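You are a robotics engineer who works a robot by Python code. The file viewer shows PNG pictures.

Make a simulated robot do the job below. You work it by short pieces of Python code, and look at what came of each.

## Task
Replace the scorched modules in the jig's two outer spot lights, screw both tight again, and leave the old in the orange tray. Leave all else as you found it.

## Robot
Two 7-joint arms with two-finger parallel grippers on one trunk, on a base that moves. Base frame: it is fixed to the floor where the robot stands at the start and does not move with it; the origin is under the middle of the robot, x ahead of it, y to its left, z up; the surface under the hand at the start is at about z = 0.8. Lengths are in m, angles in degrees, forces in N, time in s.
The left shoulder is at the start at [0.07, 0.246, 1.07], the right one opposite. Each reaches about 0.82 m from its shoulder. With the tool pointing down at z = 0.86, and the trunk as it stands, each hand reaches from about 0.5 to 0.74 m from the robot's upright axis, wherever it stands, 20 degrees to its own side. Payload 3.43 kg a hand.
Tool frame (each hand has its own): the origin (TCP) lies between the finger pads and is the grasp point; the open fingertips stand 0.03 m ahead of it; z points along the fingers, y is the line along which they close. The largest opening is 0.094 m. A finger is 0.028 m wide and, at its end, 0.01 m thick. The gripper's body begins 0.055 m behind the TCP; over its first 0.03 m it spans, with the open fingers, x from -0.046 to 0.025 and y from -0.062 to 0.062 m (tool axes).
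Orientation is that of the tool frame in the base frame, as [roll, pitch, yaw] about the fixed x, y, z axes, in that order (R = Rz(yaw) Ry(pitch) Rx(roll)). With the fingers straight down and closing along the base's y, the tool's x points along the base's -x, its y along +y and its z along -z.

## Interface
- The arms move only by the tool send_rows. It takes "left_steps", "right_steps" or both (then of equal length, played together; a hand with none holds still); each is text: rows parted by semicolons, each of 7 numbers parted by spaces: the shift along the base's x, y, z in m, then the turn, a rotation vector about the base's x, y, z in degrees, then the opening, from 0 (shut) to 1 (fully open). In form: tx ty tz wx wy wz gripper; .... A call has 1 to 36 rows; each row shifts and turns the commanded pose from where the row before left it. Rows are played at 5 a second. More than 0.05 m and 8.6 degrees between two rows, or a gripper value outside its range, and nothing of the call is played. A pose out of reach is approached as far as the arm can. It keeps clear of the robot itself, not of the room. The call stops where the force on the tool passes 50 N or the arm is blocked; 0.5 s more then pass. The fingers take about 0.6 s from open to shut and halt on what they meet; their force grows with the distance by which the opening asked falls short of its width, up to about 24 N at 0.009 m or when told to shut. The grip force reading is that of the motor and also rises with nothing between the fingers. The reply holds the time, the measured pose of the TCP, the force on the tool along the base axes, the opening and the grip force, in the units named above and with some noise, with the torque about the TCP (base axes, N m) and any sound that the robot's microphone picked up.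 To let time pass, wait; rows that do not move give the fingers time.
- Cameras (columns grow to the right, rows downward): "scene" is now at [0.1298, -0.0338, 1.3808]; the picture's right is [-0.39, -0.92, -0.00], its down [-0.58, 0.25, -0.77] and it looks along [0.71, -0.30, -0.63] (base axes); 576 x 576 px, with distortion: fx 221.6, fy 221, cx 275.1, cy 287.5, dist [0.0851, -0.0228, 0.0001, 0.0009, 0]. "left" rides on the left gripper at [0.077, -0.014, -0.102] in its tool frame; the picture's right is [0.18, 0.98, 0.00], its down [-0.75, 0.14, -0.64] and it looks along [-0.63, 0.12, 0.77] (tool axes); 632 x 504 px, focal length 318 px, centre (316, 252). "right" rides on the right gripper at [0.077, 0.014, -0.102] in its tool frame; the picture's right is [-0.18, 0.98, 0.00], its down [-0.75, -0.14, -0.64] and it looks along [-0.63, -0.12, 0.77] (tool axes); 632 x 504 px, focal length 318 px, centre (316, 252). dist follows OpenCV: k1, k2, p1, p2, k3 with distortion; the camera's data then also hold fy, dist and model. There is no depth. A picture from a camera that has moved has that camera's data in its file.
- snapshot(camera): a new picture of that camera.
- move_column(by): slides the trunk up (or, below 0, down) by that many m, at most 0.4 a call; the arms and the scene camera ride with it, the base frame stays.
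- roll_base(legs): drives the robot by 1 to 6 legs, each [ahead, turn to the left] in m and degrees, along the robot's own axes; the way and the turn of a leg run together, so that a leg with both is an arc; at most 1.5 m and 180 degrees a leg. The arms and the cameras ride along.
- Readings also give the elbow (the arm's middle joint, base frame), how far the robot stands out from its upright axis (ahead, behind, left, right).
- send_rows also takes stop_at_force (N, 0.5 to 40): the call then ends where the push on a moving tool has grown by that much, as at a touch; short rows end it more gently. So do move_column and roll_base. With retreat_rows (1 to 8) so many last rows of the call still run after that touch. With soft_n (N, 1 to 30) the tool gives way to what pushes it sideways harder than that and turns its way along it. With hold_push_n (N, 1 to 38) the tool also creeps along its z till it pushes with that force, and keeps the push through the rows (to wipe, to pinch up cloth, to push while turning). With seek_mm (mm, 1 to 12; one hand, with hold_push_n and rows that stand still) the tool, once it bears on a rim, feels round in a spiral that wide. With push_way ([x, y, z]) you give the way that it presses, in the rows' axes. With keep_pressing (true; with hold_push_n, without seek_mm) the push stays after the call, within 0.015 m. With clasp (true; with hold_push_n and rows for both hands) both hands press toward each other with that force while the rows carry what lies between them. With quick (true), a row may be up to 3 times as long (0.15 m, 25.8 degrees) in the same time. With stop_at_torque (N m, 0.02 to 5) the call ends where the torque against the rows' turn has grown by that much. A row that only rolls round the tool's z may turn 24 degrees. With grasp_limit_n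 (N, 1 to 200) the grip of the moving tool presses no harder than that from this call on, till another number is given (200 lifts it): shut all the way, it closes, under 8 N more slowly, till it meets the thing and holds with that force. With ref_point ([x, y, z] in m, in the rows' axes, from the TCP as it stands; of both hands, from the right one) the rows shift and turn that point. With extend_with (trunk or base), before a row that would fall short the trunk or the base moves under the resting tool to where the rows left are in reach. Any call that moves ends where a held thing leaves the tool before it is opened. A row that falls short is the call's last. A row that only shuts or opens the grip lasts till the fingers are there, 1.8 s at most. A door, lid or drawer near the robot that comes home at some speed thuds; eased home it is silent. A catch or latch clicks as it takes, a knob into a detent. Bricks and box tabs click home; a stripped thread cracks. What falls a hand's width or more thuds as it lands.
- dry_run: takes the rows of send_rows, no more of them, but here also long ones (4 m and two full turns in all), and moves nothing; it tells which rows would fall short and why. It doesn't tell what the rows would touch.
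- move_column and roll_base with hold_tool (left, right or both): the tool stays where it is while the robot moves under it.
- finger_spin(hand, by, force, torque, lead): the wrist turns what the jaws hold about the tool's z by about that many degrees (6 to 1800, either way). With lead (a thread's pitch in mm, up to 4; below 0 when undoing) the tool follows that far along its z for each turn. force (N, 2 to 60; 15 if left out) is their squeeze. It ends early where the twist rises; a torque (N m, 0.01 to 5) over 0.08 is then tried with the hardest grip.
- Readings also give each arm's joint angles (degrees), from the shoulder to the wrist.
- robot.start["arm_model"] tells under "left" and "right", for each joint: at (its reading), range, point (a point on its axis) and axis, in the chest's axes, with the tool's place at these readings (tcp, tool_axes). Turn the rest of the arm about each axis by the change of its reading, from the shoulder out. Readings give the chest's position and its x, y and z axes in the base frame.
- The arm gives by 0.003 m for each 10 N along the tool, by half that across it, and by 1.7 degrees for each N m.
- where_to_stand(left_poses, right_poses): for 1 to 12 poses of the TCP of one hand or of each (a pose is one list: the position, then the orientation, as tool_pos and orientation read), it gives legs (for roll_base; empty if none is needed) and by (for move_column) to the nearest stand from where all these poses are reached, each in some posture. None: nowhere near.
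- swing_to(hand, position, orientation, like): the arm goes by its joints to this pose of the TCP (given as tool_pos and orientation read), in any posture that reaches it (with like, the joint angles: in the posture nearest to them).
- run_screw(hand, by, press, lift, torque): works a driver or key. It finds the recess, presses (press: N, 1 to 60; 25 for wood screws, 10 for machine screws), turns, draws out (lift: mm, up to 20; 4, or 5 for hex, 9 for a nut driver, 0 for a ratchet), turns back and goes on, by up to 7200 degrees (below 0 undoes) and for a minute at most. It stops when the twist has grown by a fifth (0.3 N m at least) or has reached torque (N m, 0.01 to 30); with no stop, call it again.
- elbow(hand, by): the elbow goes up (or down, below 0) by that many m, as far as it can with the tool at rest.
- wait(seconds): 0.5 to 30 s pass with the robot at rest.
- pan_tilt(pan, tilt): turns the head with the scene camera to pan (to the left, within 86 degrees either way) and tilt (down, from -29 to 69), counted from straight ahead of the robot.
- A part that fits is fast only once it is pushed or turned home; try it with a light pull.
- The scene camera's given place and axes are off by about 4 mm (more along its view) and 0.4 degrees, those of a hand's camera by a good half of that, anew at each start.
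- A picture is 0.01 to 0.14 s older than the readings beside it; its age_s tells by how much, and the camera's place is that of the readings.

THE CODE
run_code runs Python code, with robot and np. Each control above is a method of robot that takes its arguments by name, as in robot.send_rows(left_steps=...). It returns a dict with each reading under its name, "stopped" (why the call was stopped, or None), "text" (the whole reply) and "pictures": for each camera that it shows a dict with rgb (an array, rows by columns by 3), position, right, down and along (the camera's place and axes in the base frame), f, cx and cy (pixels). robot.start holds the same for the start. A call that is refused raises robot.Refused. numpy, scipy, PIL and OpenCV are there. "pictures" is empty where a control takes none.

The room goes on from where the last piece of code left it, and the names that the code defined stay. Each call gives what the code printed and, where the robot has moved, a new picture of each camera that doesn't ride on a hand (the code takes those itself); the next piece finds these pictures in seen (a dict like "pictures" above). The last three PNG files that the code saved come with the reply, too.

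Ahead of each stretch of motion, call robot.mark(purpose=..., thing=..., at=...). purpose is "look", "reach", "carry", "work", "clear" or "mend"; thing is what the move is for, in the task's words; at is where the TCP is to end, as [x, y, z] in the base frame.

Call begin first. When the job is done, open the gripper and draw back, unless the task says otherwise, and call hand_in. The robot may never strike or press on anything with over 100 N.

Request:
begin()

```text
The code runs in /workdir/runs/start0.
t: 0.0
left_tool_pos: [0.4194, -0.0653, 1.0397]
left_orientation: [-180.0, 0.0, -179.9]
left_ft_force: [0.1, 0.4, 0.5]
left_moment: [0.0, 0.0, 0.0]
left_opening: 0.094
left_grasp_force: 0.0
left_joint angles: [126.6, 6.8, 77.3, 87.1, 94.5, 103.3, -137.6]
left_elbow: [0.3056, 0.2545, 1.2358]
right_tool_pos: [0.3474, -0.4728, 1.0837]
right_orientation: [-180.0, 0.0, -180.0]
right_ft_force: [-0.8, 0.1, 0.4]
right_moment: [0.03, -0.04, 0.0]
right_opening: 0.0942
right_grasp_force: 0.2
right_joint angles: [169.6, -9.8, -48.4, 109.0, 39.7, -85.3, -27.6]
right_elbow: [0.1412, -0.2189, 1.351]
trunk travel left (down, up): [-0.65, 0.19]
robot x, y, heading: [-0.0025, 0.0036, 0.1]
stands out: [0.479, 0.272, 0.315, 0.535]
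chest position: [0.0006, 0.0012, 1.0701]
chest axes: [[1.0, 0.0, -0.0001], [0.0, 1.0, 0.0001], [0.0001, -0.0001, 1.0]]
head pan, tilt: [-22.9, 39.3]
at 0 s; pictures: scene
```

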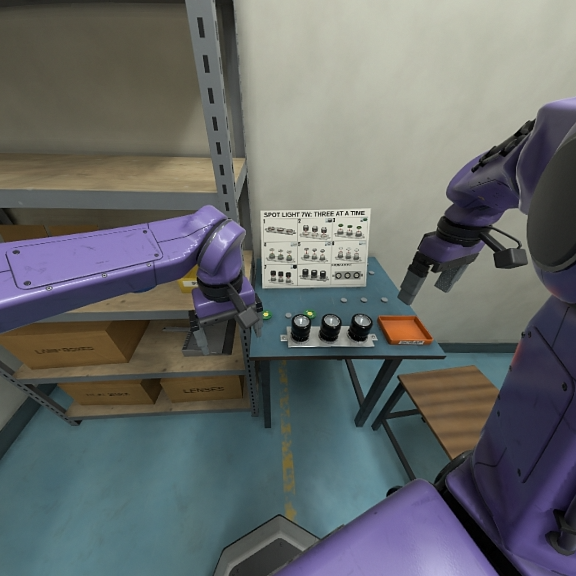

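```python
from PIL import Image
import cv2, json
print({k:v for k,v in robot.start.items() if k not in('pictures','text')})
def save(p,name,box=None,s=1):
    im=Image.fromarray(p['rgb'])
    if box: im=im.crop(box)
    if s!=1: im=im.resize((int(im.width*s),int(im.height*s)),Image.LANCZOS)
    im.save(name)
P={}
for c in ('scene','left','right'):
    r=robot.snapshot(camera=c); P[c]=r['pictures'][c]
    print(c,{k:v for k,v in P[c].items() if k!='rgb'})
save(P['scene'],'a.png',(235,195,455,375),5)
save(P['left'],'b.png',s=1.5);save(P['right'],'c.png',s=1.5)
```

```text
{'stopped': None, 't': 0.0, 'left_tool_pos': [0.4194, -0.0653, 1.0397], 'left_orientation': [-180.0, 0.0, -179.9], 'left_ft_force': [0.1, 0.4, 0.5], 'left_moment': [0.0, 0.0, 0.0], 'left_opening': 0.094, 'left_grasp_force': 0.0, 'left_joint angles': [126.6, 6.8, 77.3, 87.1, 94.5, 103.3, -137.6], 'left_elbow': [0.3056, 0.2545, 1.2358], 'right_tool_pos': [0.3474, -0.4728, 1.0837], 'right_orientation': [-180.0, 0.0, -180.0], 'right_ft_force': [-0.8, 0.1, 0.4], 'right_moment': [0.03, -0.04, 0.0], 'right_opening': 0.0942, 'right_grasp_force': 0.2, 'right_joint angles': [169.6, -9.8, -48.4, 109.0, 39.7, -85.3, -27.6], 'right_elbow': [0.1412, -0.2189, 1.351], 'trunk travel left (down, up)': [-0.65, 0.19], 'robot x, y, heading': [-0.0025, 0.0036, 0.1], 'stands out': [0.479, 0.272, 0.315, 0.535], 'chest position': [0.0006, 0.0012, 1.0701], 'chest axes': [[1.0, 0.0, -0.0001], [0.0, 1.0, 0.0001], [0.0001, -0.0001, 1.0]], 'head pan, tilt': [-22.9, 39.3], 'arm_model': {'left': {'at': [126.64, 6.78, 77.31, 87.06, 94.46, 103.32, -137.6], 'range': [[-66.0, 170.0], [-23.0, 147.0], [-147.0, 147.0], [2.0, 144.0], [-164.0, 164.0], [-164.0, 164.0], [-172.0, 172.0]], 'point': [[0.0699, 0.1772, 0.0001], [0.0699, 0.2464, 0.0],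 [0.1391, 0.2567, 0.0515], [0.3072, 0.2519, 0.1685], [0.3587, 0.154, 0.178], [0.4188, -0.0647, 0.1605], [0.4188, -0.0647, 0.1055]], 'axis': [[0.0, -1.0, 0.0001], [-0.5969, 0.0001, 0.8023], [-0.7967, -0.1181, -0.5927], [0.5616, 0.2179, -0.7982], [-0.2641, 0.9614, 0.0767], [0.5827, 0.6403, 0.5004], [-0.0009, 0.0004, 1.0]], 'slides': [False, False, False, False, False, False, False], 'tcp': [0.4189, -0.0648, -0.0295], 'tool_axes': [[-1.0, -0.0012, -0.0009], [-0.0012, 1.0, -0.0004], [0.0009, -0.0004, -1.0]]}, 'right': {'at': [169.6, -9.77, -48.4, 109.05, 39.73, -85.26, -27.63], 'range': [[-66.0, 170.0], [-23.0, 147.0], [-147.0, 147.0], [2.0, 144.0], [-164.0, 164.0], [-164.0, 164.0], [-172.0, 172.0]], 'point': [[0.0699, -0.1769, 0.0001], [0.0699, -0.2461, 0.0001], [0.0853, -0.2314, 0.0843], [0.1414, -0.2188, 0.2809], [0.2151, -0.3017, 0.2748], [0.3472, -0.4727, 0.204], [0.3473, -0.4727, 0.149]], 'axis': [[0.0, -1.0, 0.0001], [0.9836, 0.0, -0.1804], [0.1778, 0.1699, 0.9693], [0.7152, 0.6542, -0.2459], [0.5809, -0.752, -0.3114], [-0.4009, -0.7676, -0.5001], [0.0007, -0.0005, -1.0]], 'slides': [False, False, False, False, False, False, False], 'tcp': [0.3473, -0.4728, 0.014], 'tool_axes': [[-1.0, -0.0005, -0.0007], [-0.0005, 1.0, -0.0005], [0.0007, -0.0005, -1.0]]}}}
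scene {'position': array([ 0.1298, -0.0338,  1.3808]), 'right': array([-3.886e-01, -9.214e-01, -1.000e-04]), 'down': array([-0.5834,  0.2461, -0.774 ]), 'along': array([ 0.7132, -0.3007, -0.6332]), 'f': 221.6, 'cx': 275.1, 'cy': 287.5, 'fy': 221.0, 'dist': array([ 0.0851, -0.0228,  0.0001,  0.0009,  0.    ]), 'model': 'radial', 'age_s': 0.031}
left {'position': array([ 0.342 , -0.0807,  1.1423]), 'right': array([-1.847e-01,  9.828e-01, -1.000e-04]), 'down': array([0.7532, 0.1415, 0.6424]), 'along': array([ 0.6313,  0.1185, -0.7664]), 'f': 318.0, 'cx': 316.0, 'cy': 252.0, 'age_s': 0.027}
right {'position': array([ 0.2699, -0.458 ,  1.1852]), 'right': array([1.838e-01, 9.830e-01, 6.000e-04]), 'down': array([ 0.7525, -0.1412,  0.6433]), 'along': array([ 0.6324, -0.1179, -0.7656]), 'f': 318.0, 'cx': 316.0, 'cy': 252.0, 'age_s': 0.046}
at 0 s; pictures: a.png, b.png, c.png
```

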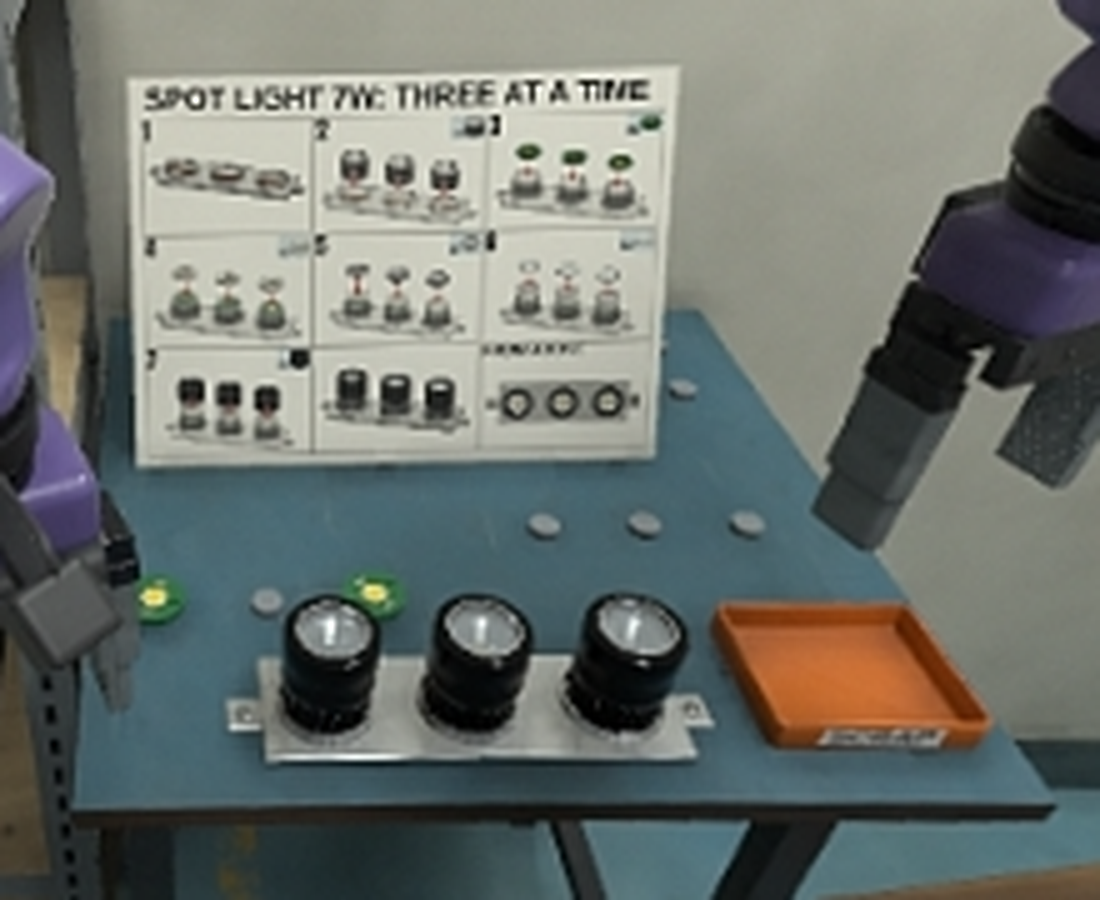

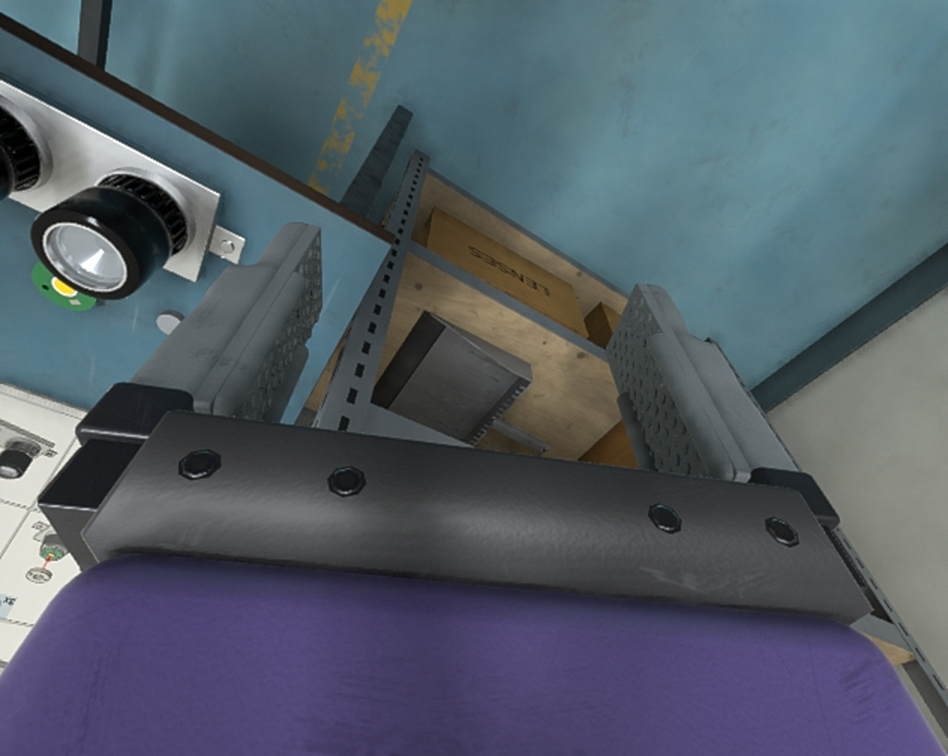

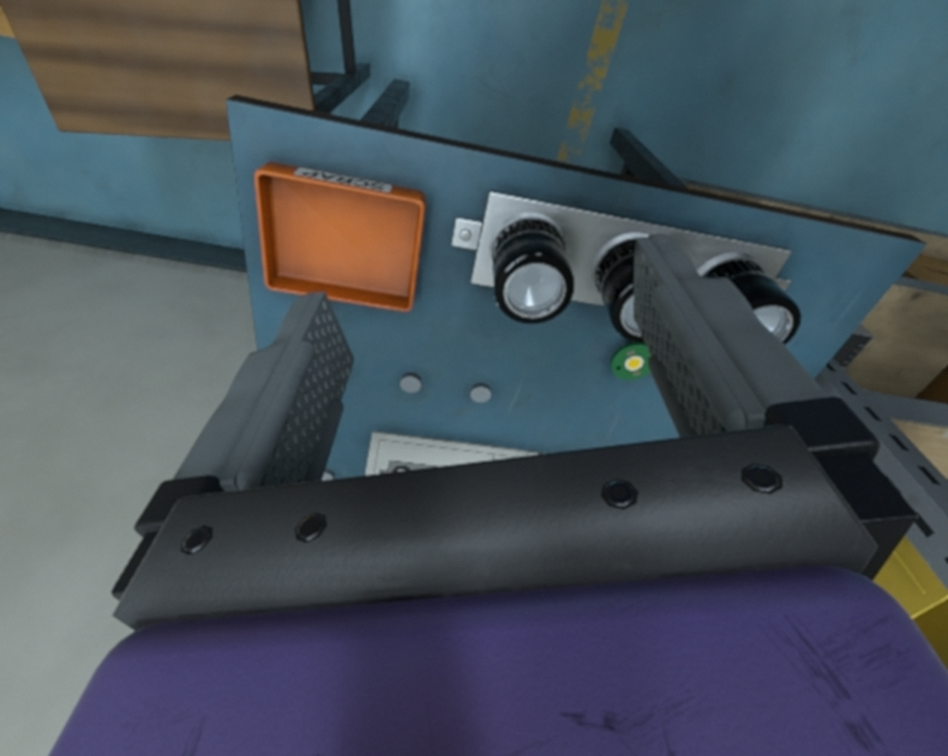

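```python
from scipy.spatial.transform import Rotation as Rot
def ray(p,u,v):
    if 'dist' in p and p.get('dist') is not None:
        K=np.array([[p['f'],0,p['cx']],[0,p.get('fy',p['f']),p['cy']],[0,0,1]])
        x,y=cv2.undistortPointsIter(np.array([[[u,v]]],float),K,np.array(p['dist'],float),None,None,(3,100,1e-9))[0,0]
    else: x,y=(u-p['cx'])/p['f'],(v-p['cy'])/p['f']
    d=x*np.array(p['right'])+y*np.array(p['down'])+np.array(p['along']); return np.array(p['position']),d/np.linalg.norm(d)
def onz(p,u,v,z):
    o,d=ray(p,u,v); return o+d*(z-o[2])/d[2]
def proj(p,X):
    X=np.atleast_2d(X)-np.array(p['position']); 
    x=X@np.array(p['right']);y=X@np.array(p['down']);z=X@np.array(p['along'])
    x=x/z;y=y/z
    if 'dist' in p:
        k1,k2,p1,p2,k3=p['dist'];r2=x*x+y*y;g=1+k1*r2+k2*r2**2+k3*r2**3
        x,y=x*g+2*p1*x*y+p2*(r2+2*x*x),y*g+p1*(r2+2*y*y)+2*p2*x*y
    return np.stack([p['f']*x+p['cx'],p.get('fy',p['f'])*y+p['cy']],-1)
def tri(obs):
    A=np.zeros((3,3));b=np.zeros(3);R=[]
    for p,u,v in obs:
        o,d=ray(p,u,v);M=np.eye(3)-np.outer(d,d);A+=M;b+=M@o;R.append((o,M))
    X=np.linalg.solve(A,b);return X,[round(float(np.linalg.norm(M@(X-o))),4) for o,M in R]
def avg(c,n=8):
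    ps=[robot.snapshot(camera=c)['pictures'][c] for _ in range(n)]
    p=dict(ps[-1]);p['rgb']=np.mean([q['rgb'].astype(float) for q in ps],0).round().astype(np.uint8)
    for k in('position','right','down','along'):p[k]=np.mean([q[k] for q in ps],0)
    return p
from PIL import ImageDraw
def zoom(p,name,box,s,grid=10,pts=None,lines=None):
    im=Image.fromarray(p['rgb']).crop(box);im=im.resize((im.width*s,im.height*s),Image.BICUBIC)
    d=ImageDraw.Draw(im)
    if grid:
        for u in range(-(-box[0]//grid)*grid,box[2],grid):
            x=(u-box[0]+.5)*s;d.line([x,0,x,8],fill='red');d.text((x+2,8),str(u),fill='red')
        for v in range(-(-box[1]//grid)*grid,box[3],grid):
            y=(v-box[1]+.5)*s;d.line([0,y,8,y],fill='red');d.text((9,y-4),str(v),fill='red')
    if pts is not None:
        for u,v in pts:
            x=(u-box[0]+.5)*s;y=(v-box[1]+.5)*s;d.ellipse([x-1,y-1,x+1,y+1],fill='magenta')
    im.save(name)
P0={c:avg(c) for c in('scene','left','right')}
zoom(P0['scene'],'a.png',(245,285,450,365),6)
zoom(P0['left'],'b.png',(0,40,200,240),5)
zoom(P0['right'],'c.png',(280,110,550,280),4)
print(robot.snapshot(camera='scene')['t'])
```

```text
Traceback (most recent call last):
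  File "code2", line 46, in <module>
    print(robot.snapshot(camera='scene')['t'])
          ~~~~~~~~~~~~~~~~~~~~~~~~~~~~~~^^^^^
KeyError: 't'
at 0 s; pictures: a.png, b.png, c.png
```

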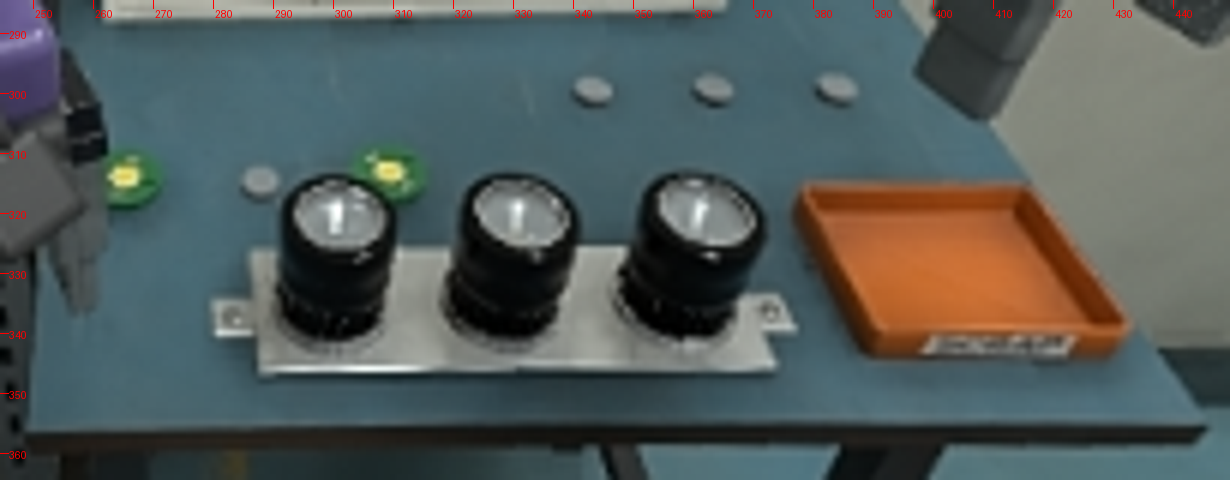

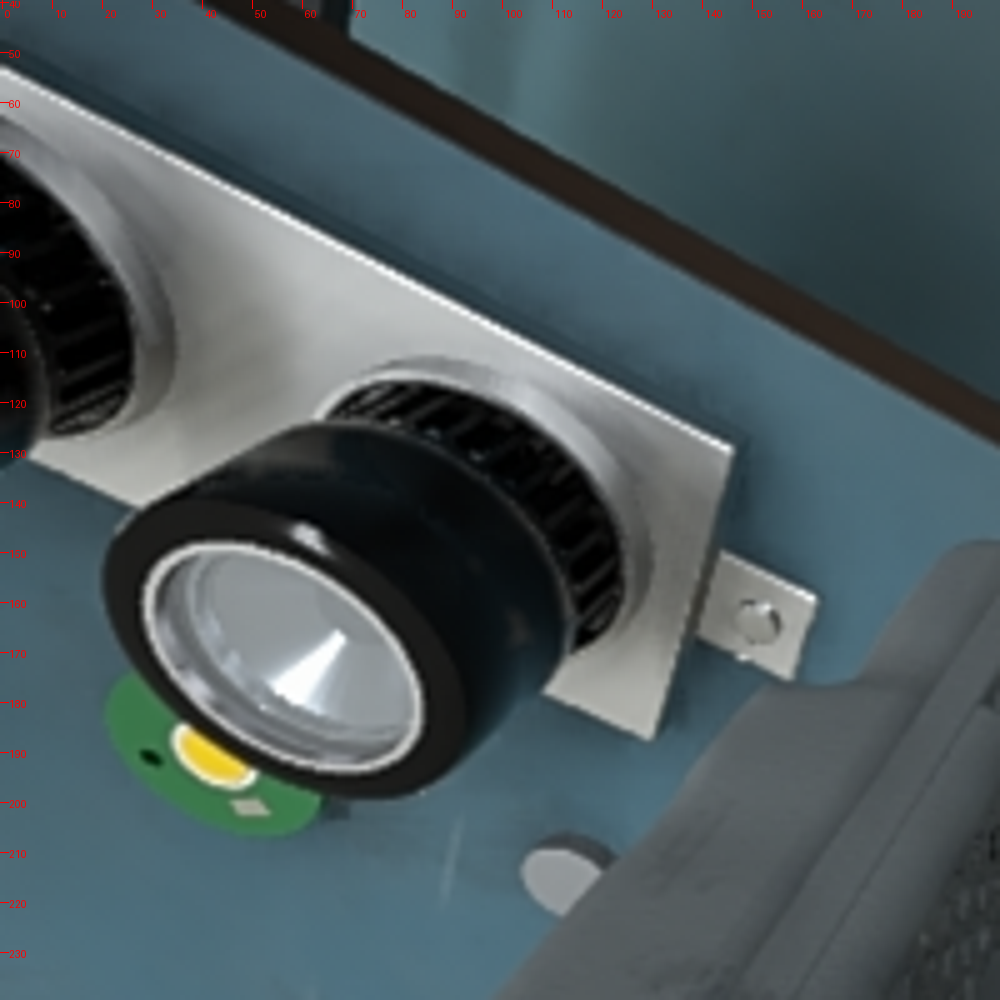

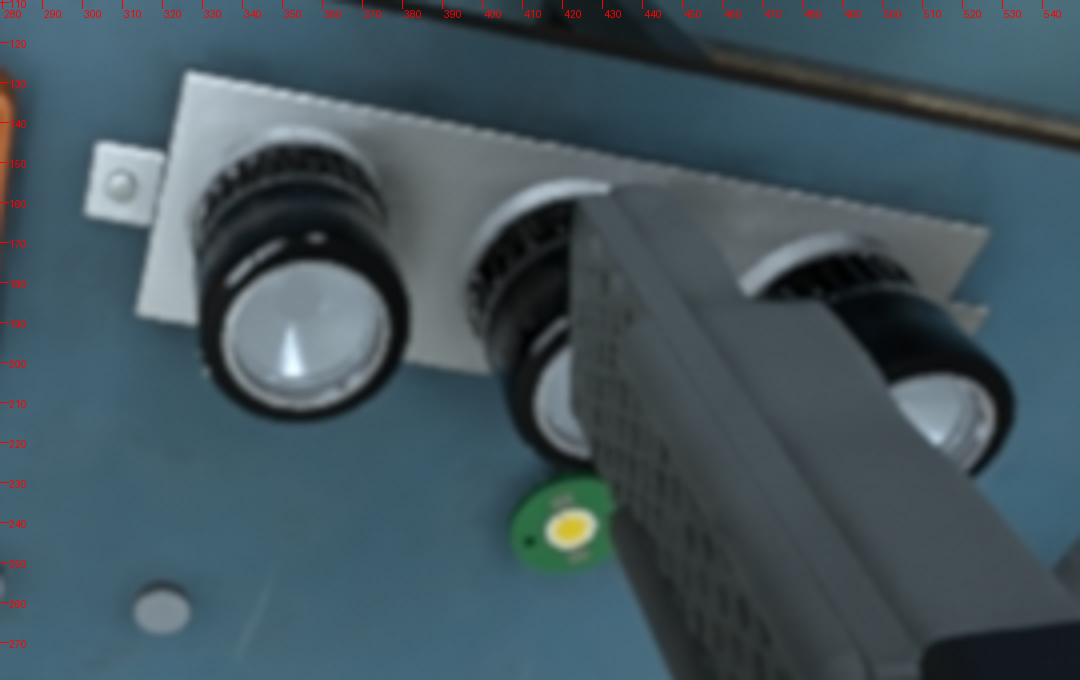

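```python
S,L,Rr=P0['scene'],P0['left'],P0['right']
print('jig near-left corner',tri([(S,287.4,346.2),(L,146.2,129.2),(Rr,526.5,166.5)]))
print('jig near-right corner',tri([(S,373.8,345.5),(Rr,326,127)]))
print('jig far-left',tri([(S,286.2,326),(L,130,187.5)]))
print('screw L',tri([(S,283.5,337.2),(L,151,163.5)]))
print('screw R',tri([(S,372.6,336.3),(Rr,309.5,155.5)]))
print('lampL top',tri([(S,300.7,320.3),(L,56.5,171)]))
print('lampR top',tri([(S,362,319.8),(Rr,355.5,193)]))
print('module2',tri([(S,309,313),(L,42.5,190.5),(Rr,422,241.3)]))
print('post',tri([(S,287.8,314.3),(L,112.5,216)]))
print('post3',tri([(S,343.3,299.3),(Rr,320,262)]))
for n,(u,v) in dict(m1=(265.3,313.6),p0=(287.8,314.3),m2=(309,313),p1=(343.3,299.3),p2=(363.3,299),p3=(384,298.8),p4=(371.5,272.3)).items(): print(n,onz(S,u,v,0.807))
for n,(u,v) in dict(tnl=(249,356),tnr=(445.5,355.5),tfr=(374.5,257),tfl=(257,258.5),sheetl=(262,288),sheetr=(366,286.5)).items(): print(n,onz(S,u,v,0.8))
print('tray',tri([(S,378,315.5),(Rr,274,207)]),tri([(S,432.5,338.5),(Rr,171,110)]),tri([(S,415,315),(Rr,176,192)]),tri([(S,389.5,339),(Rr,283,130)]))
zoom(S,'a.png',(255,202,378,292),9,grid=0)
zoom(L,'b.png',(0,240,120,460),5,grid=0)
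```

```text
jig near-left corner (array([ 0.48939508, -0.22985145,  0.81254874]), [0.0051, 0.0045, 0.0012])
jig near-right corner (array([ 0.3964433 , -0.46921832,  0.81376113]), [0.0016, 0.0016])
jig far-left (array([ 0.53774699, -0.24254041,  0.8478616 ]), [0.0031, 0.0031])
screw L (array([ 0.50868982, -0.21999599,  0.84049505]), [0.0018, 0.0018])
screw R (array([ 0.42856548, -0.49528246,  0.8074521 ]), [0.0012, 0.0012])
lampL top (array([ 0.49622334, -0.26718152,  0.90504824]), [0.0034, 0.0034])
lampR top (array([ 0.44727605, -0.44752675,  0.88412448]), [0.0017, 0.0017])
module2 (array([ 0.5826972 , -0.35682322,  0.81686533]), [0.0046, 0.0044, 0.0008])
post (array([ 0.58381213, -0.27113325,  0.84293965]), [0.0039, 0.0039])
post3 (array([ 0.60386432, -0.51362235,  0.81043838]), [0.0022, 0.0022])
m1 [ 0.65376143 -0.21672655  0.807     ]
p0 [ 0.61947814 -0.28924729  0.807     ]
m2 [ 0.59607119 -0.36180773  0.807     ]
p1 [ 0.60960953 -0.51787228  0.807     ]
p2 [ 0.58229775 -0.58783574  0.807     ]
p3 [ 0.55392027 -0.65902355  0.807     ]
p4 [ 0.70907856 -0.73693769  0.807     ]
tnl [ 0.51613065 -0.11209836  0.8       ]
tnr [ 0.30252609 -0.64452816  0.8       ]
tfr [ 0.81268545 -0.84733391  0.8       ]
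tfl [ 1.02676248 -0.31534209  0.8       ]
sheetl [ 0.80198569 -0.25853148  0.8       ]
sheetr [ 0.64502717 -0.6557503   0.8       ]
tray (array([ 0.47711746, -0.55172398,  0.83283799]), [0.0008, 0.0008]) (array([ 0.34153138, -0.6222987 ,  0.84006126]), [0.002, 0.002]) (array([ 0.4365815 , -0.6693754 ,  0.82740789]), [0.0014, 0.0014]) (array([ 0.3874326 , -0.51542658,  0.83069221]), [0.0038, 0.0038])
at 0 s; pictures: a.png, b.png
```

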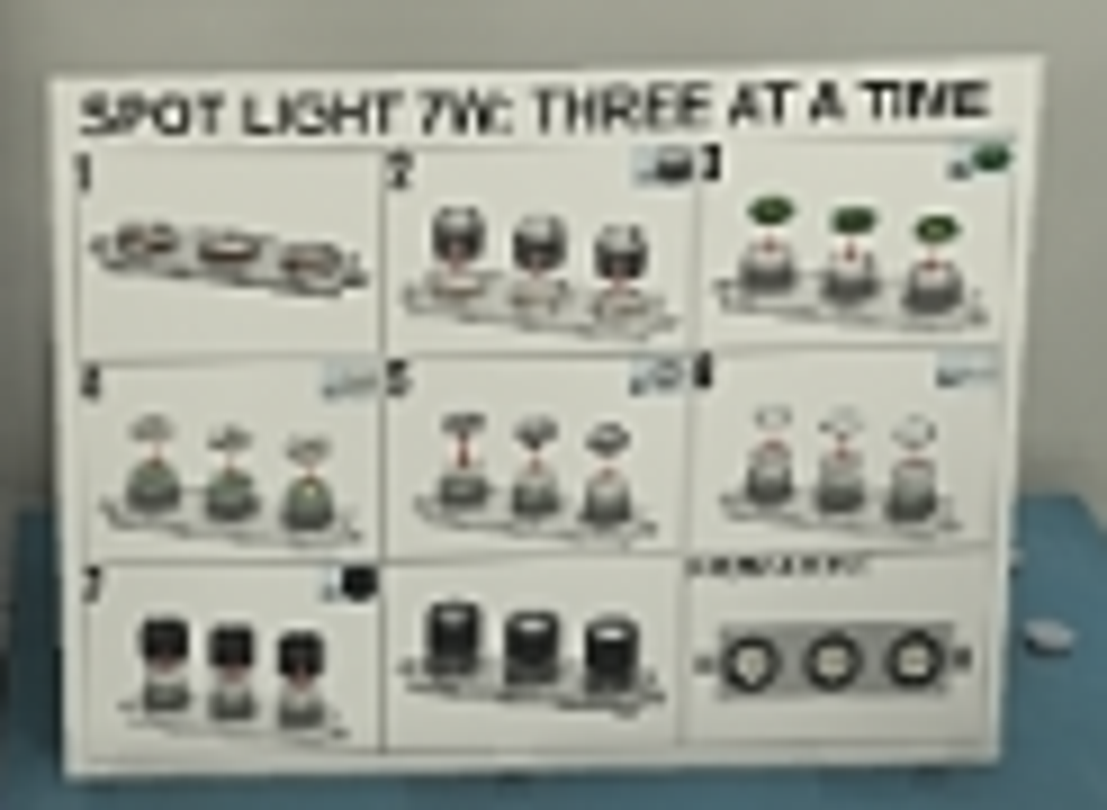

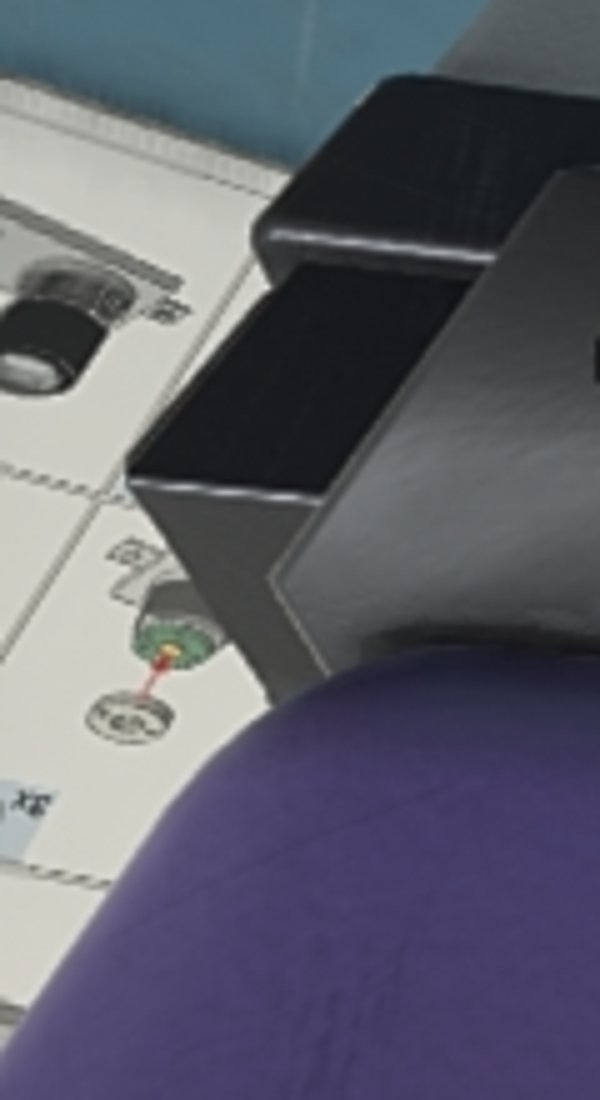

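```python
from scipy.optimize import least_squares
def corr(p,c):
    # c: 6-vector in camera axes (shift m, rotvec rad)
    q=dict(p);Rm=np.stack([p['right'],p['down'],p['along']],1)
    U,_,Vt=np.linalg.svd(Rm);Rm=U@Vt
    q['position']=np.array(p['position'])+Rm@c[:3];R2=Rm@Rot.from_rotvec(c[3:]).as_matrix()
    q['right'],q['down'],q['along']=R2.T;return q
for c in P0:P0[c]['cam']=c
OBS={'jnl':[(S,287.4,346.2),(L,146.2,129.2),(Rr,526.5,166.5)],'jnr':[(S,373.8,345.5),(Rr,326,127)],'jfl':[(S,286.2,326),(L,130,187.5)],
'sL':[(S,283.5,337.2),(L,151,163.5)],'sR':[(S,372.6,336.3),(Rr,309.5,155.5)],'LL':[(S,300.7,320.3),(L,56.5,171)],'LR':[(S,362,319.8),(Rr,355.5,193)],
'm2':[(S,309,313),(L,42.5,190.5),(Rr,422,241.3)],'p0':[(S,287.8,314.3),(L,112.5,216)],'p1':[(S,343.3,299.3),(Rr,320,262)],'p2':[(S,363.3,299),(Rr,273.3,255.5)]}
def BA(OBS):
    names=list(OBS);cams=['scene','left','right']
    X0=np.concatenate([np.zeros(18)]+[tri(OBS[n])[0] for n in names])
    sg=np.array([.004,.004,.006,.007,.007,.007]+[.0025,.0025,.0035,.004,.004,.004]*2)
    def f(x):
        r=list(x[:18]/sg);X=dict(zip(names,x[18:].reshape(-1,3)))
        for n in names:
            for p,u,v in OBS[n]:
                i=cams.index(p['cam']);r+=list((proj(corr(p,x[6*i:6*i+6]),X[n])[0]-[u,v])/0.5)
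        for a,b in[('jnl','jnr'),('jnl','jfl'),('sL','sR'),('LL','LR'),('p0','p1'),('p1','p2')]:
            if a in X and b in X:r.append((X[a][2]-X[b][2])/0.0003)
        return np.array(r)
    s=least_squares(f,X0)
    return {c:s.x[6*i:6*i+6] for i,c in enumerate(cams)},dict(zip(names,s.x[18:].reshape(-1,3))),s
np.set_printoptions(precision=4,suppress=True,linewidth=150)
CAL,X,s=BA(OBS);print(CAL,s.cost)
for n in X:print(n,X[n])
cur=np.array(robot.start['right_tool_pos'])
for n,t in dict(LL=[.512,-.278,.87],LLhi=[.512,-.278,.99],LR=[.447,-.447,.87],LRhi=[.447,-.447,.99],m1=[.65,-.217,.835],m2=[.59,-.36,.835],p0=[.615,-.29,.835],p1=[.605,-.515,.835],p3=[.55,-.655,.835],tray=[.41,-.59,.84]).items():
    for yaw in(-22,68,-112):
        d=np.array(t)-cur
        r=robot.dry_run(right_steps='%f %f %f 0 0 %f 1'%(*d,yaw));print(n,yaw,r['text'][:260].replace('\n',' | '))
```

```text
{'scene': array([ 0.002 ,  0.0024,  0.0019, -0.0037,  0.0017, -0.001 ]), 'left': array([ 0.0003,  0.0019,  0.0013, -0.0016,  0.0006, -0.0015]), 'right': array([-0.0003, -0.0007, -0.0018,  0.0011, -0.    ,  0.0008])} 2.782087689177638
jnl [ 0.4882 -0.2301  0.8119]
jnr [ 0.3935 -0.4693  0.8119]
jfl [ 0.5616 -0.2589  0.8119]
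sL [ 0.5295 -0.2335  0.8057]
sR [ 0.426  -0.4955  0.8057]
LL [ 0.5093 -0.2801  0.8839]
LR [ 0.4439 -0.4474  0.8839]
m2 [ 0.5821 -0.3569  0.8156]
p0 [ 0.6082 -0.2881  0.8107]
p1 [ 0.599  -0.5132  0.8107]
p2 [ 0.5722 -0.5821  0.8107]
LL -22 every row is in reach
LL 68 every row is in reach
LL -112 every row is in reach
LLhi -22 every row is in reach
LLhi 68 every row is in reach
LLhi -112 every row is in reach
LR -22 every row is in reach
LR 68 every row is in reach
LR -112 every row is in reach
LRhi -22 every row is in reach
LRhi 68 every row is in reach
LRhi -112 every row is in reach
m1 -22 every row is in reach
m1 68 every row is in reach
m1 -112 every row is in reach
m2 -22 every row is in reach
m2 68 every row is in reach
m2 -112 every row is in reach
p0 -22 every row is in reach
p0 68 every row is in reach
p0 -112 every row is in reach
p1 -22 every row is in reach
p1 68 every row is in reach
p1 -112 every row is in reach
p3 -22 right hand would fall short: row 1 (row 1: the arm is stretched; short by 0.006 m and 0.0 degrees; no clear posture reaches the last pose from here; it does with the base 0.1 m ahead and 0.0 to the left; it does with the tool turned by [-11.0, -28.0, 0.0] degr
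p3 68 right hand would fall short: row 1 (row 1: the arm is stretched; short by 0.006 m and 1.0 degrees; no clear posture reaches the last pose from here; it does with the base 0.1 m ahead and 0.0 to the left; it does with the tool turned by [-11.0, -28.0, 0.0] degr
p3 -112 right hand would fall short: row 1 (row 1: the arm is stretched; short by 0.006 m and 2.0 degrees; no clear posture reaches the last pose from here; it does with the base 0.1 m ahead and 0.0 to the left; it does with the tool turned by [-11.0, -28.0, 0.0] degr
tray -22 every row is in reach
tray 68 every row is in reach
tray -112 every row is in reach
at 0 s; pictures: scene
```

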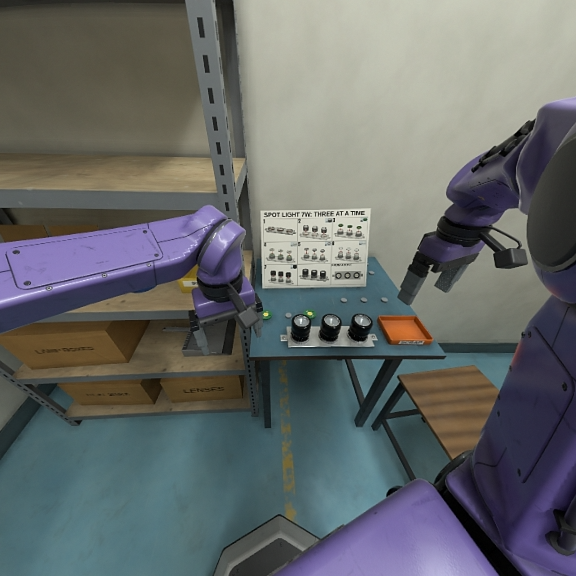

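```python
ST={'r':robot.start,'g':1.0}
def Rof(o):return Rot.from_euler('xyz',o,degrees=True)
def Rdown(yaw):return Rot.from_euler('xyz',[180,0,180+yaw],degrees=True)
ST['pos']=np.array(robot.start['right_tool_pos']);ST['R']=Rof(robot.start['right_orientation'])
def yawof(R):
    x=R.as_matrix()[:,0];return np.degrees(np.arctan2(-x[1],-x[0]))
def show(r):
    ST['r']=r
    print('t',r.get('t'),'stopped',r.get('stopped'),'pos',r['right_tool_pos'],'ori',r['right_orientation'],'yaw %.1f'%yawof(Rof(r['right_orientation'])),'\n  F',r['right_ft_force'],'M',r['right_moment'],'open',r['right_opening'],'gf',r['right_grasp_force'],'q',r['right_joint angles'])
    known=('t:','left_','right_tool_pos','right_orientation','right_ft_force:','right_moment:','right_opening','right_grasp_force','right_joint','right_elbow','trunk travel','robot x','stands out','chest','head pan')
    ex=[l for l in r['text'].split('\n') if l and not l.startswith(known)]
    if ex:print('  ',ex)
    return r
def sync():
    ST['pos']=np.array(ST['r']['right_tool_pos']);ST['R']=Rof(ST['r']['right_orientation'])
def fmt(rows):return '; '.join(' '.join('%.5f'%v for v in r) for r in rows)
def plan(wps,yaw=None,w=None,v=0.035,blend=0.02,hold=0,frac=(0,1),R=None,nmin=2,dyaw=None,wfrac=None):
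    pts=[ST['pos']]+[np.array(q,float) for q in wps]
    path=[pts[0]]
    for i in range(1,len(pts)-1):
        a,b,c=pts[i-1],pts[i],pts[i+1];la,lc=np.linalg.norm(a-b),np.linalg.norm(c-b)
        A=b+(a-b)/la*min(blend,la/2);C=b+(c-b)/lc*min(blend,lc/2)
        for t in np.linspace(0,1,12):path.append((1-t)**2*A+2*t*(1-t)*b+t*t*C)
    path.append(pts[-1]);path=np.array(path)
    s=np.r_[0,np.cumsum(np.linalg.norm(np.diff(path,axis=0),axis=1))];Ln=s[-1]
    R1=R if R is not None else (ST['R'] if yaw is None else Rdown(yaw))
    rv=(R1*ST['R'].inv()).as_rotvec(degrees=True)
    g0=ST['g'];g1=g0 if w is None else min(1,w/0.094)
    wfrac=wfrac or frac
    n=max(nmin,int(np.ceil(Ln*1.3/v)))
    while True:
        t=np.linspace(0,1,n+1);e=0.4*t+0.6*(3*t*t-2*t**3)
        Pp=np.stack([np.interp(e*Ln,s,path[:,k]) for k in range(3)],1)
        er=np.clip((t-frac[0])/(frac[1]-frac[0]),0,1);eg=np.clip((t-wfrac[0])/(wfrac[1]-wfrac[0]),0,1)
        if np.diff(er).max()*np.linalg.norm(rv)<8.4:break
        n+=1
    rows=[list(Pp[i+1]-Pp[i])+list(rv*(er[i+1]-er[i]))+[g0+(g1-g0)*eg[i+1]] for i in range(n)]
    rows+=[[0]*6+[g1]]*hold
    return rows,pts[-1],R1,g1
def go(wps,yaw=None,w=None,v=0.035,blend=0.02,hold=0,frac=(0,1),R=None,nmin=2,wfrac=None,**kw):
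    rows,p1,R1,g1=plan(wps,yaw,w,v,blend,hold,frac,R,nmin,wfrac=wfrac)
    r=robot.send_rows(right_steps=fmt(rows),**kw);show(r)
    ST['pos'],ST['R'],ST['g']=p1,R1,g1
    if r['stopped']:sync()
    return r
PICS={}
def pic(name,c='right',n=6):
    p=avg(c,n);p['cam']=c;p['tool']=(np.array(ST['r']['right_tool_pos']),ST['r']['right_orientation']);PICS[name]=p;return p
robot.mark(purpose='reach',thing="left spot light's cap",at=[.509,-.280,.95])
r=go([[.5,-.29,1.0],[.509,-.280,.95]],yaw=-22,w=0.078,blend=0.05,v=0.045,hold=2)
print(r['text'],list(r['pictures']))
p=pic('A1');save(p,'a.png',s=2);p=pic('A1l','left');save(p,'b.png',s=1.5)
```

```text
t 2.5 stopped None pos [0.5098, -0.2796, 0.9498] ori [-179.9, -0.2, 157.9] yaw -22.1 
  F [0.6, -1.0, 0.4] M [-0.02, -0.02, 0.0] open 0.0773 gf 0.1 q [151.3, -11.9, -14.1, 100.3, 38.5, -65.2, 20.6]
   ['right_mean force: [0.48, 0.04, -0.93]', "right joints allow a turn about the tool's z of: [30.0, -260.0]"]
t: 2.5
left_tool_pos: [0.4196, -0.0654, 1.0395]
left_orientation: [-180.0, 0.0, -179.9]
left_ft_force: [0.7, -0.9, 0.3]
left_mean force: [-0.02, -0.13, 0.24]
left_moment: [0.0, -0.01, -0.01]
left_opening: 0.094
left_grasp_force: 0.0
left_joint angles: [126.6, 6.8, 77.3, 87.1, 94.4, 103.2, -137.5]
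left_elbow: [0.3083, 0.2509, 1.2371]
right_tool_pos: [0.5098, -0.2796, 0.9498]
right_orientation: [-179.9, -0.2, 157.9]
right_ft_force: [0.6, -1.0, 0.4]
right_mean force: [0.48, 0.04, -0.93]
right_moment: [-0.02, -0.02, 0.0]
right_opening: 0.0773
right_grasp_force: 0.1
right_joint angles: [151.3, -11.9, -14.1, 100.3, 38.5, -65.2, 20.6]
right_elbow: [0.2328, -0.1947, 1.3063]
right joints allow a turn about the tool's z of: [30.0, -260.0]
trunk travel left (down, up): [-0.65, 0.19]
robot x, y, heading: [-0.0025, 0.0036, 0.1]
stands out: [0.562, 0.272, 0.315, 0.335]
chest position: [0.0006, 0.0011, 1.0708]
chest axes: [[1.0, 0.0, -0.0002], [0.0, 1.0, 0.0001], [0.0002, -0.0001, 1.0]]
head pan, tilt: [-22.9, 39.3] []
at 2 s; pictures: scene, a.png, b.png
```

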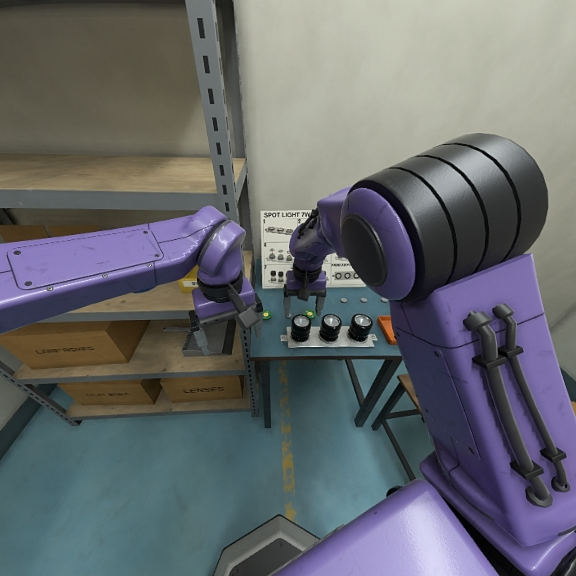

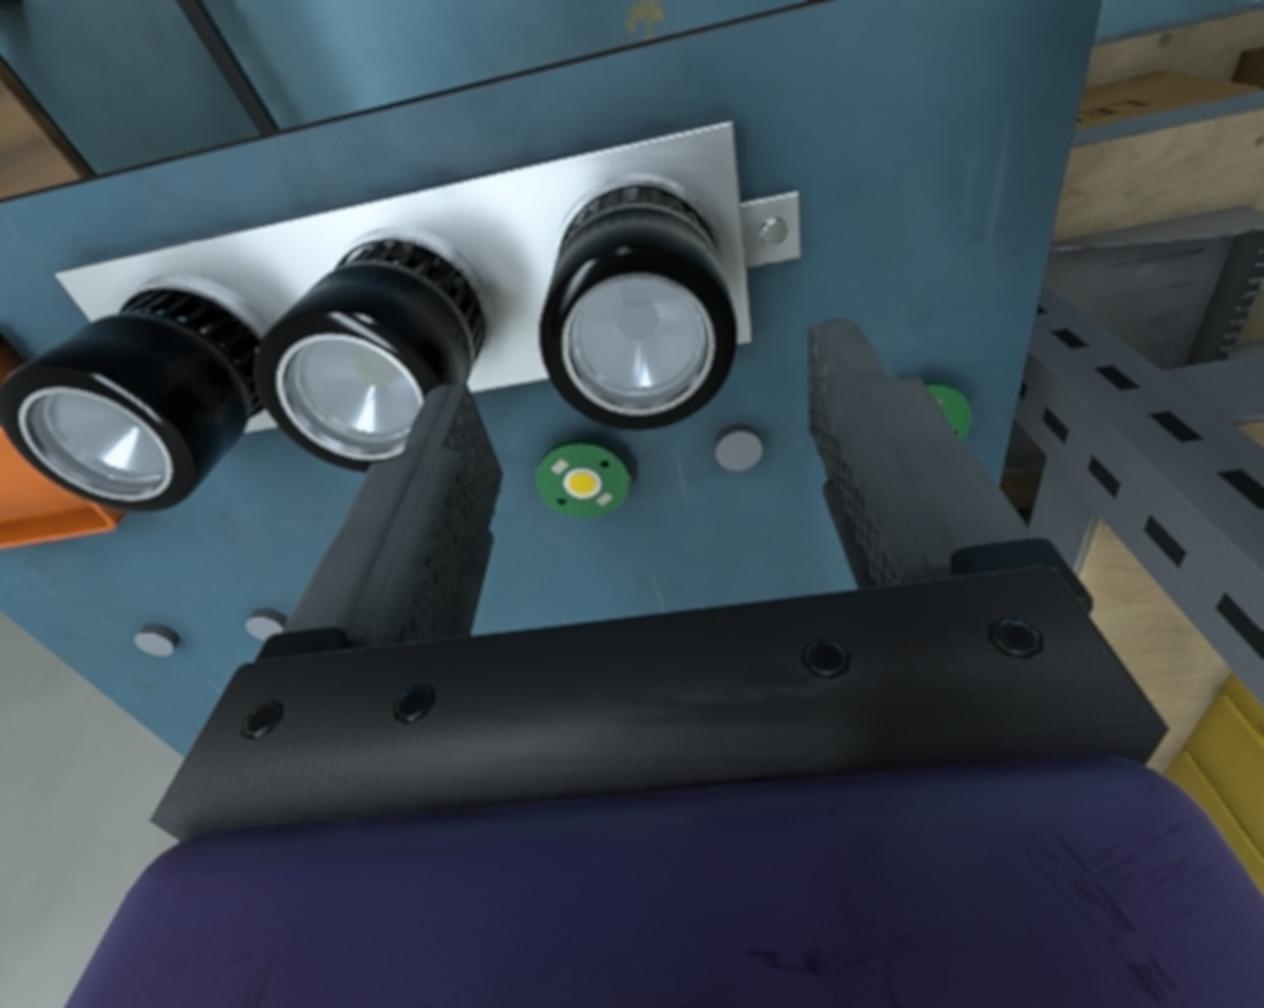

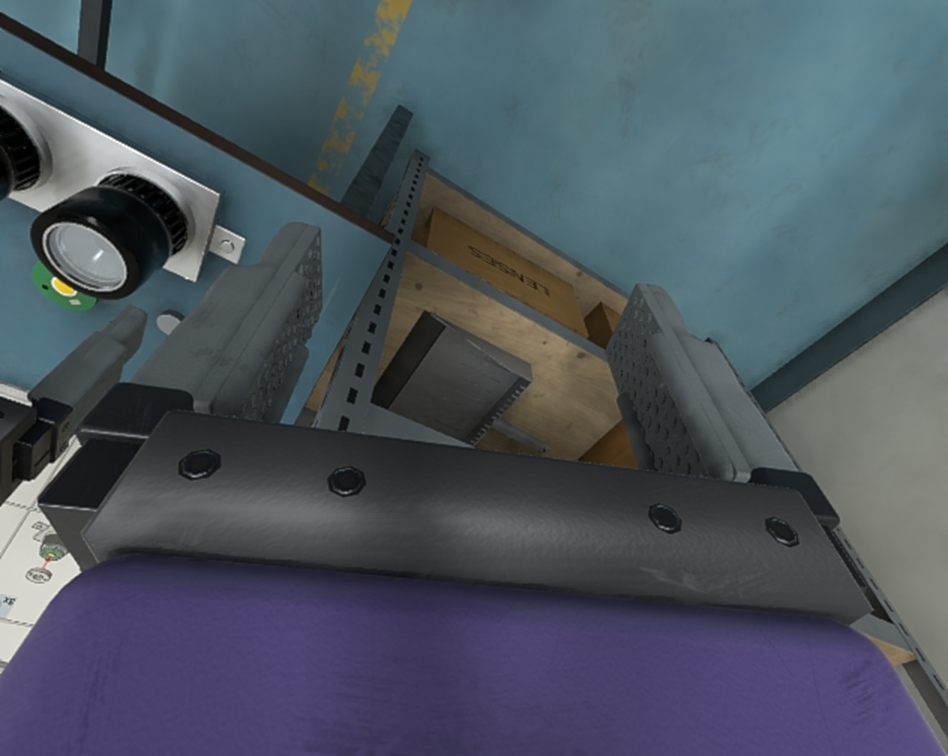

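```python
from scipy.ndimage import map_coordinates,gaussian_filter
A1=PICS['A1']
def circ(c,r,n=72,a=None):
    a=np.radians(np.arange(n)*360/n if a is None else np.asarray(a));return np.array(c)+r*np.stack([np.cos(a),np.sin(a),0*a],1)
def C(p):return corr(p,CAL[p['cam']])
def chan(p,ch):
    im=p['rgb'].astype(float)
    if ch=='gray':return im.mean(2)
    if ch=='green':return im[...,1]-im[...,2]
    if ch=='gr':return im[...,1]-.5*(im[...,0]+im[...,2])
    if ch=='yellow':return im[...,0]-im[...,2]
    if ch=='red':return im[...,0]
def edges(p,c,r,mode,ch='gray',span=3,a=None,minq=3):
    q=C(p);im=gaussian_filter(chan(p,ch),0.5);a=np.arange(0,360,5) if a is None else np.asarray(a)
    U=proj(q,circ(c,r,a=a));T=proj(q,circ(c,r,a=a+.5))-U;O=proj(q,circ(c,r*1.02,a=a))-U
    N=np.stack([T[:,1],-T[:,0]],1);N/=np.linalg.norm(N,axis=1)[:,None];N*=np.sign((N*O).sum(1))[:,None]
    t=np.arange(-span,span+.01,.05);out=[]
    XY=U[:,None]+N[:,None]*t[None,:,None]
    V=map_coordinates(im,[XY[...,1],XY[...,0]],order=3,mode='nearest')
    for v,xy in zip(V,XY):
        g={'ridge':v-v.min(),'valley':v.max()-v,'fall':-np.gradient(v,t),'rise':np.gradient(v,t)}[mode];i=g.argmax()
        if 2<i<len(t)-3 and g[i]>minq and 1<xy[i,0]<im.shape[1]-2:out.append(xy[i])
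    return np.array(out)
def backz(q,E,z):
    if 'dist' in q:return np.array([onz(q,u,v,z) for u,v in E])
    D=np.outer((E[:,0]-q['cx'])/q['f'],q['right'])+np.outer((E[:,1]-q['cy'])/q['f'],q['down'])+q['along']
    return q['position']+D*((z-q['position'][2])/D[:,2])[:,None]
def cres(q,E,c,r):
    B=backz(q,E,c[2]);d=B-c;n=np.linalg.norm(d,axis=1);Q=c+d/n[:,None]*r
    return np.sign(n-r)*np.linalg.norm(proj(q,Q)-E,axis=1)
def fitc(p,c,r,mode,ch='gray',span=3,a=None,free='r',it=3,minq=3):
    c=np.array(c,float)
    for k in range(it):
        E=edges(p,c,r,mode,ch,span if k==0 else min(span,2),a,minq)
        def un(x):return (np.array([x[0],x[1],x[2] if free=='z' else c[2]]),x[2] if free=='r' else r)
        s=least_squares(lambda x:cres(C(p),E,*un(x)),[c[0],c[1],r if free=='r' else c[2]],loss='cauchy',f_scale=.3 if k else 1,x_scale=.001)
        c,r=un(s.x)
    e=cres(C(p),E,c,r);ok=abs(e)<.6
    return c,r,E[ok],(int(ok.sum()),round(float(e[ok].std()),2))
LM=(X['LL']+X['LR'])/2
CIR=[];pts=[]
for nm,p,c,a in[('LL',A1,X['LL'],None),('LM',A1,LM,None),('LR',A1,X['LR'],None),('LL',L,X['LL'],None),('LR',Rr,X['LR'],None)]:
    c,r,E,st=fitc(p,c,.0218,'ridge',span=4,a=a);print(nm,c,r,st);CIR.append((nm,'ring',p,E))
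    if p is A1:pts+=list(E)
zoom(A1,'a.png',(0,40,420,280),3,grid=20,pts=pts)
zoom(A1,'b.png',(255,50,415,270),6)
zoom(A1,'c.png',(10,120,170,340),5)
```

```text
LL [ 0.5101 -0.2801  0.8839] 0.02101406542764941 (11, 0.27)
LM [ 0.4762 -0.3633  0.8839] 0.022300298714789796 (13, 0.27)
LR [ 0.4457 -0.4484  0.8839] 0.021970694098449508 (17, 0.27)
LL [ 0.5103 -0.2803  0.8839] 0.020790493093366284 (70, 0.12)
LR [ 0.4456 -0.4478  0.8839] 0.019923806979138075 (56, 0.22)
at 2 s; pictures: a.png, b.png, c.png
```

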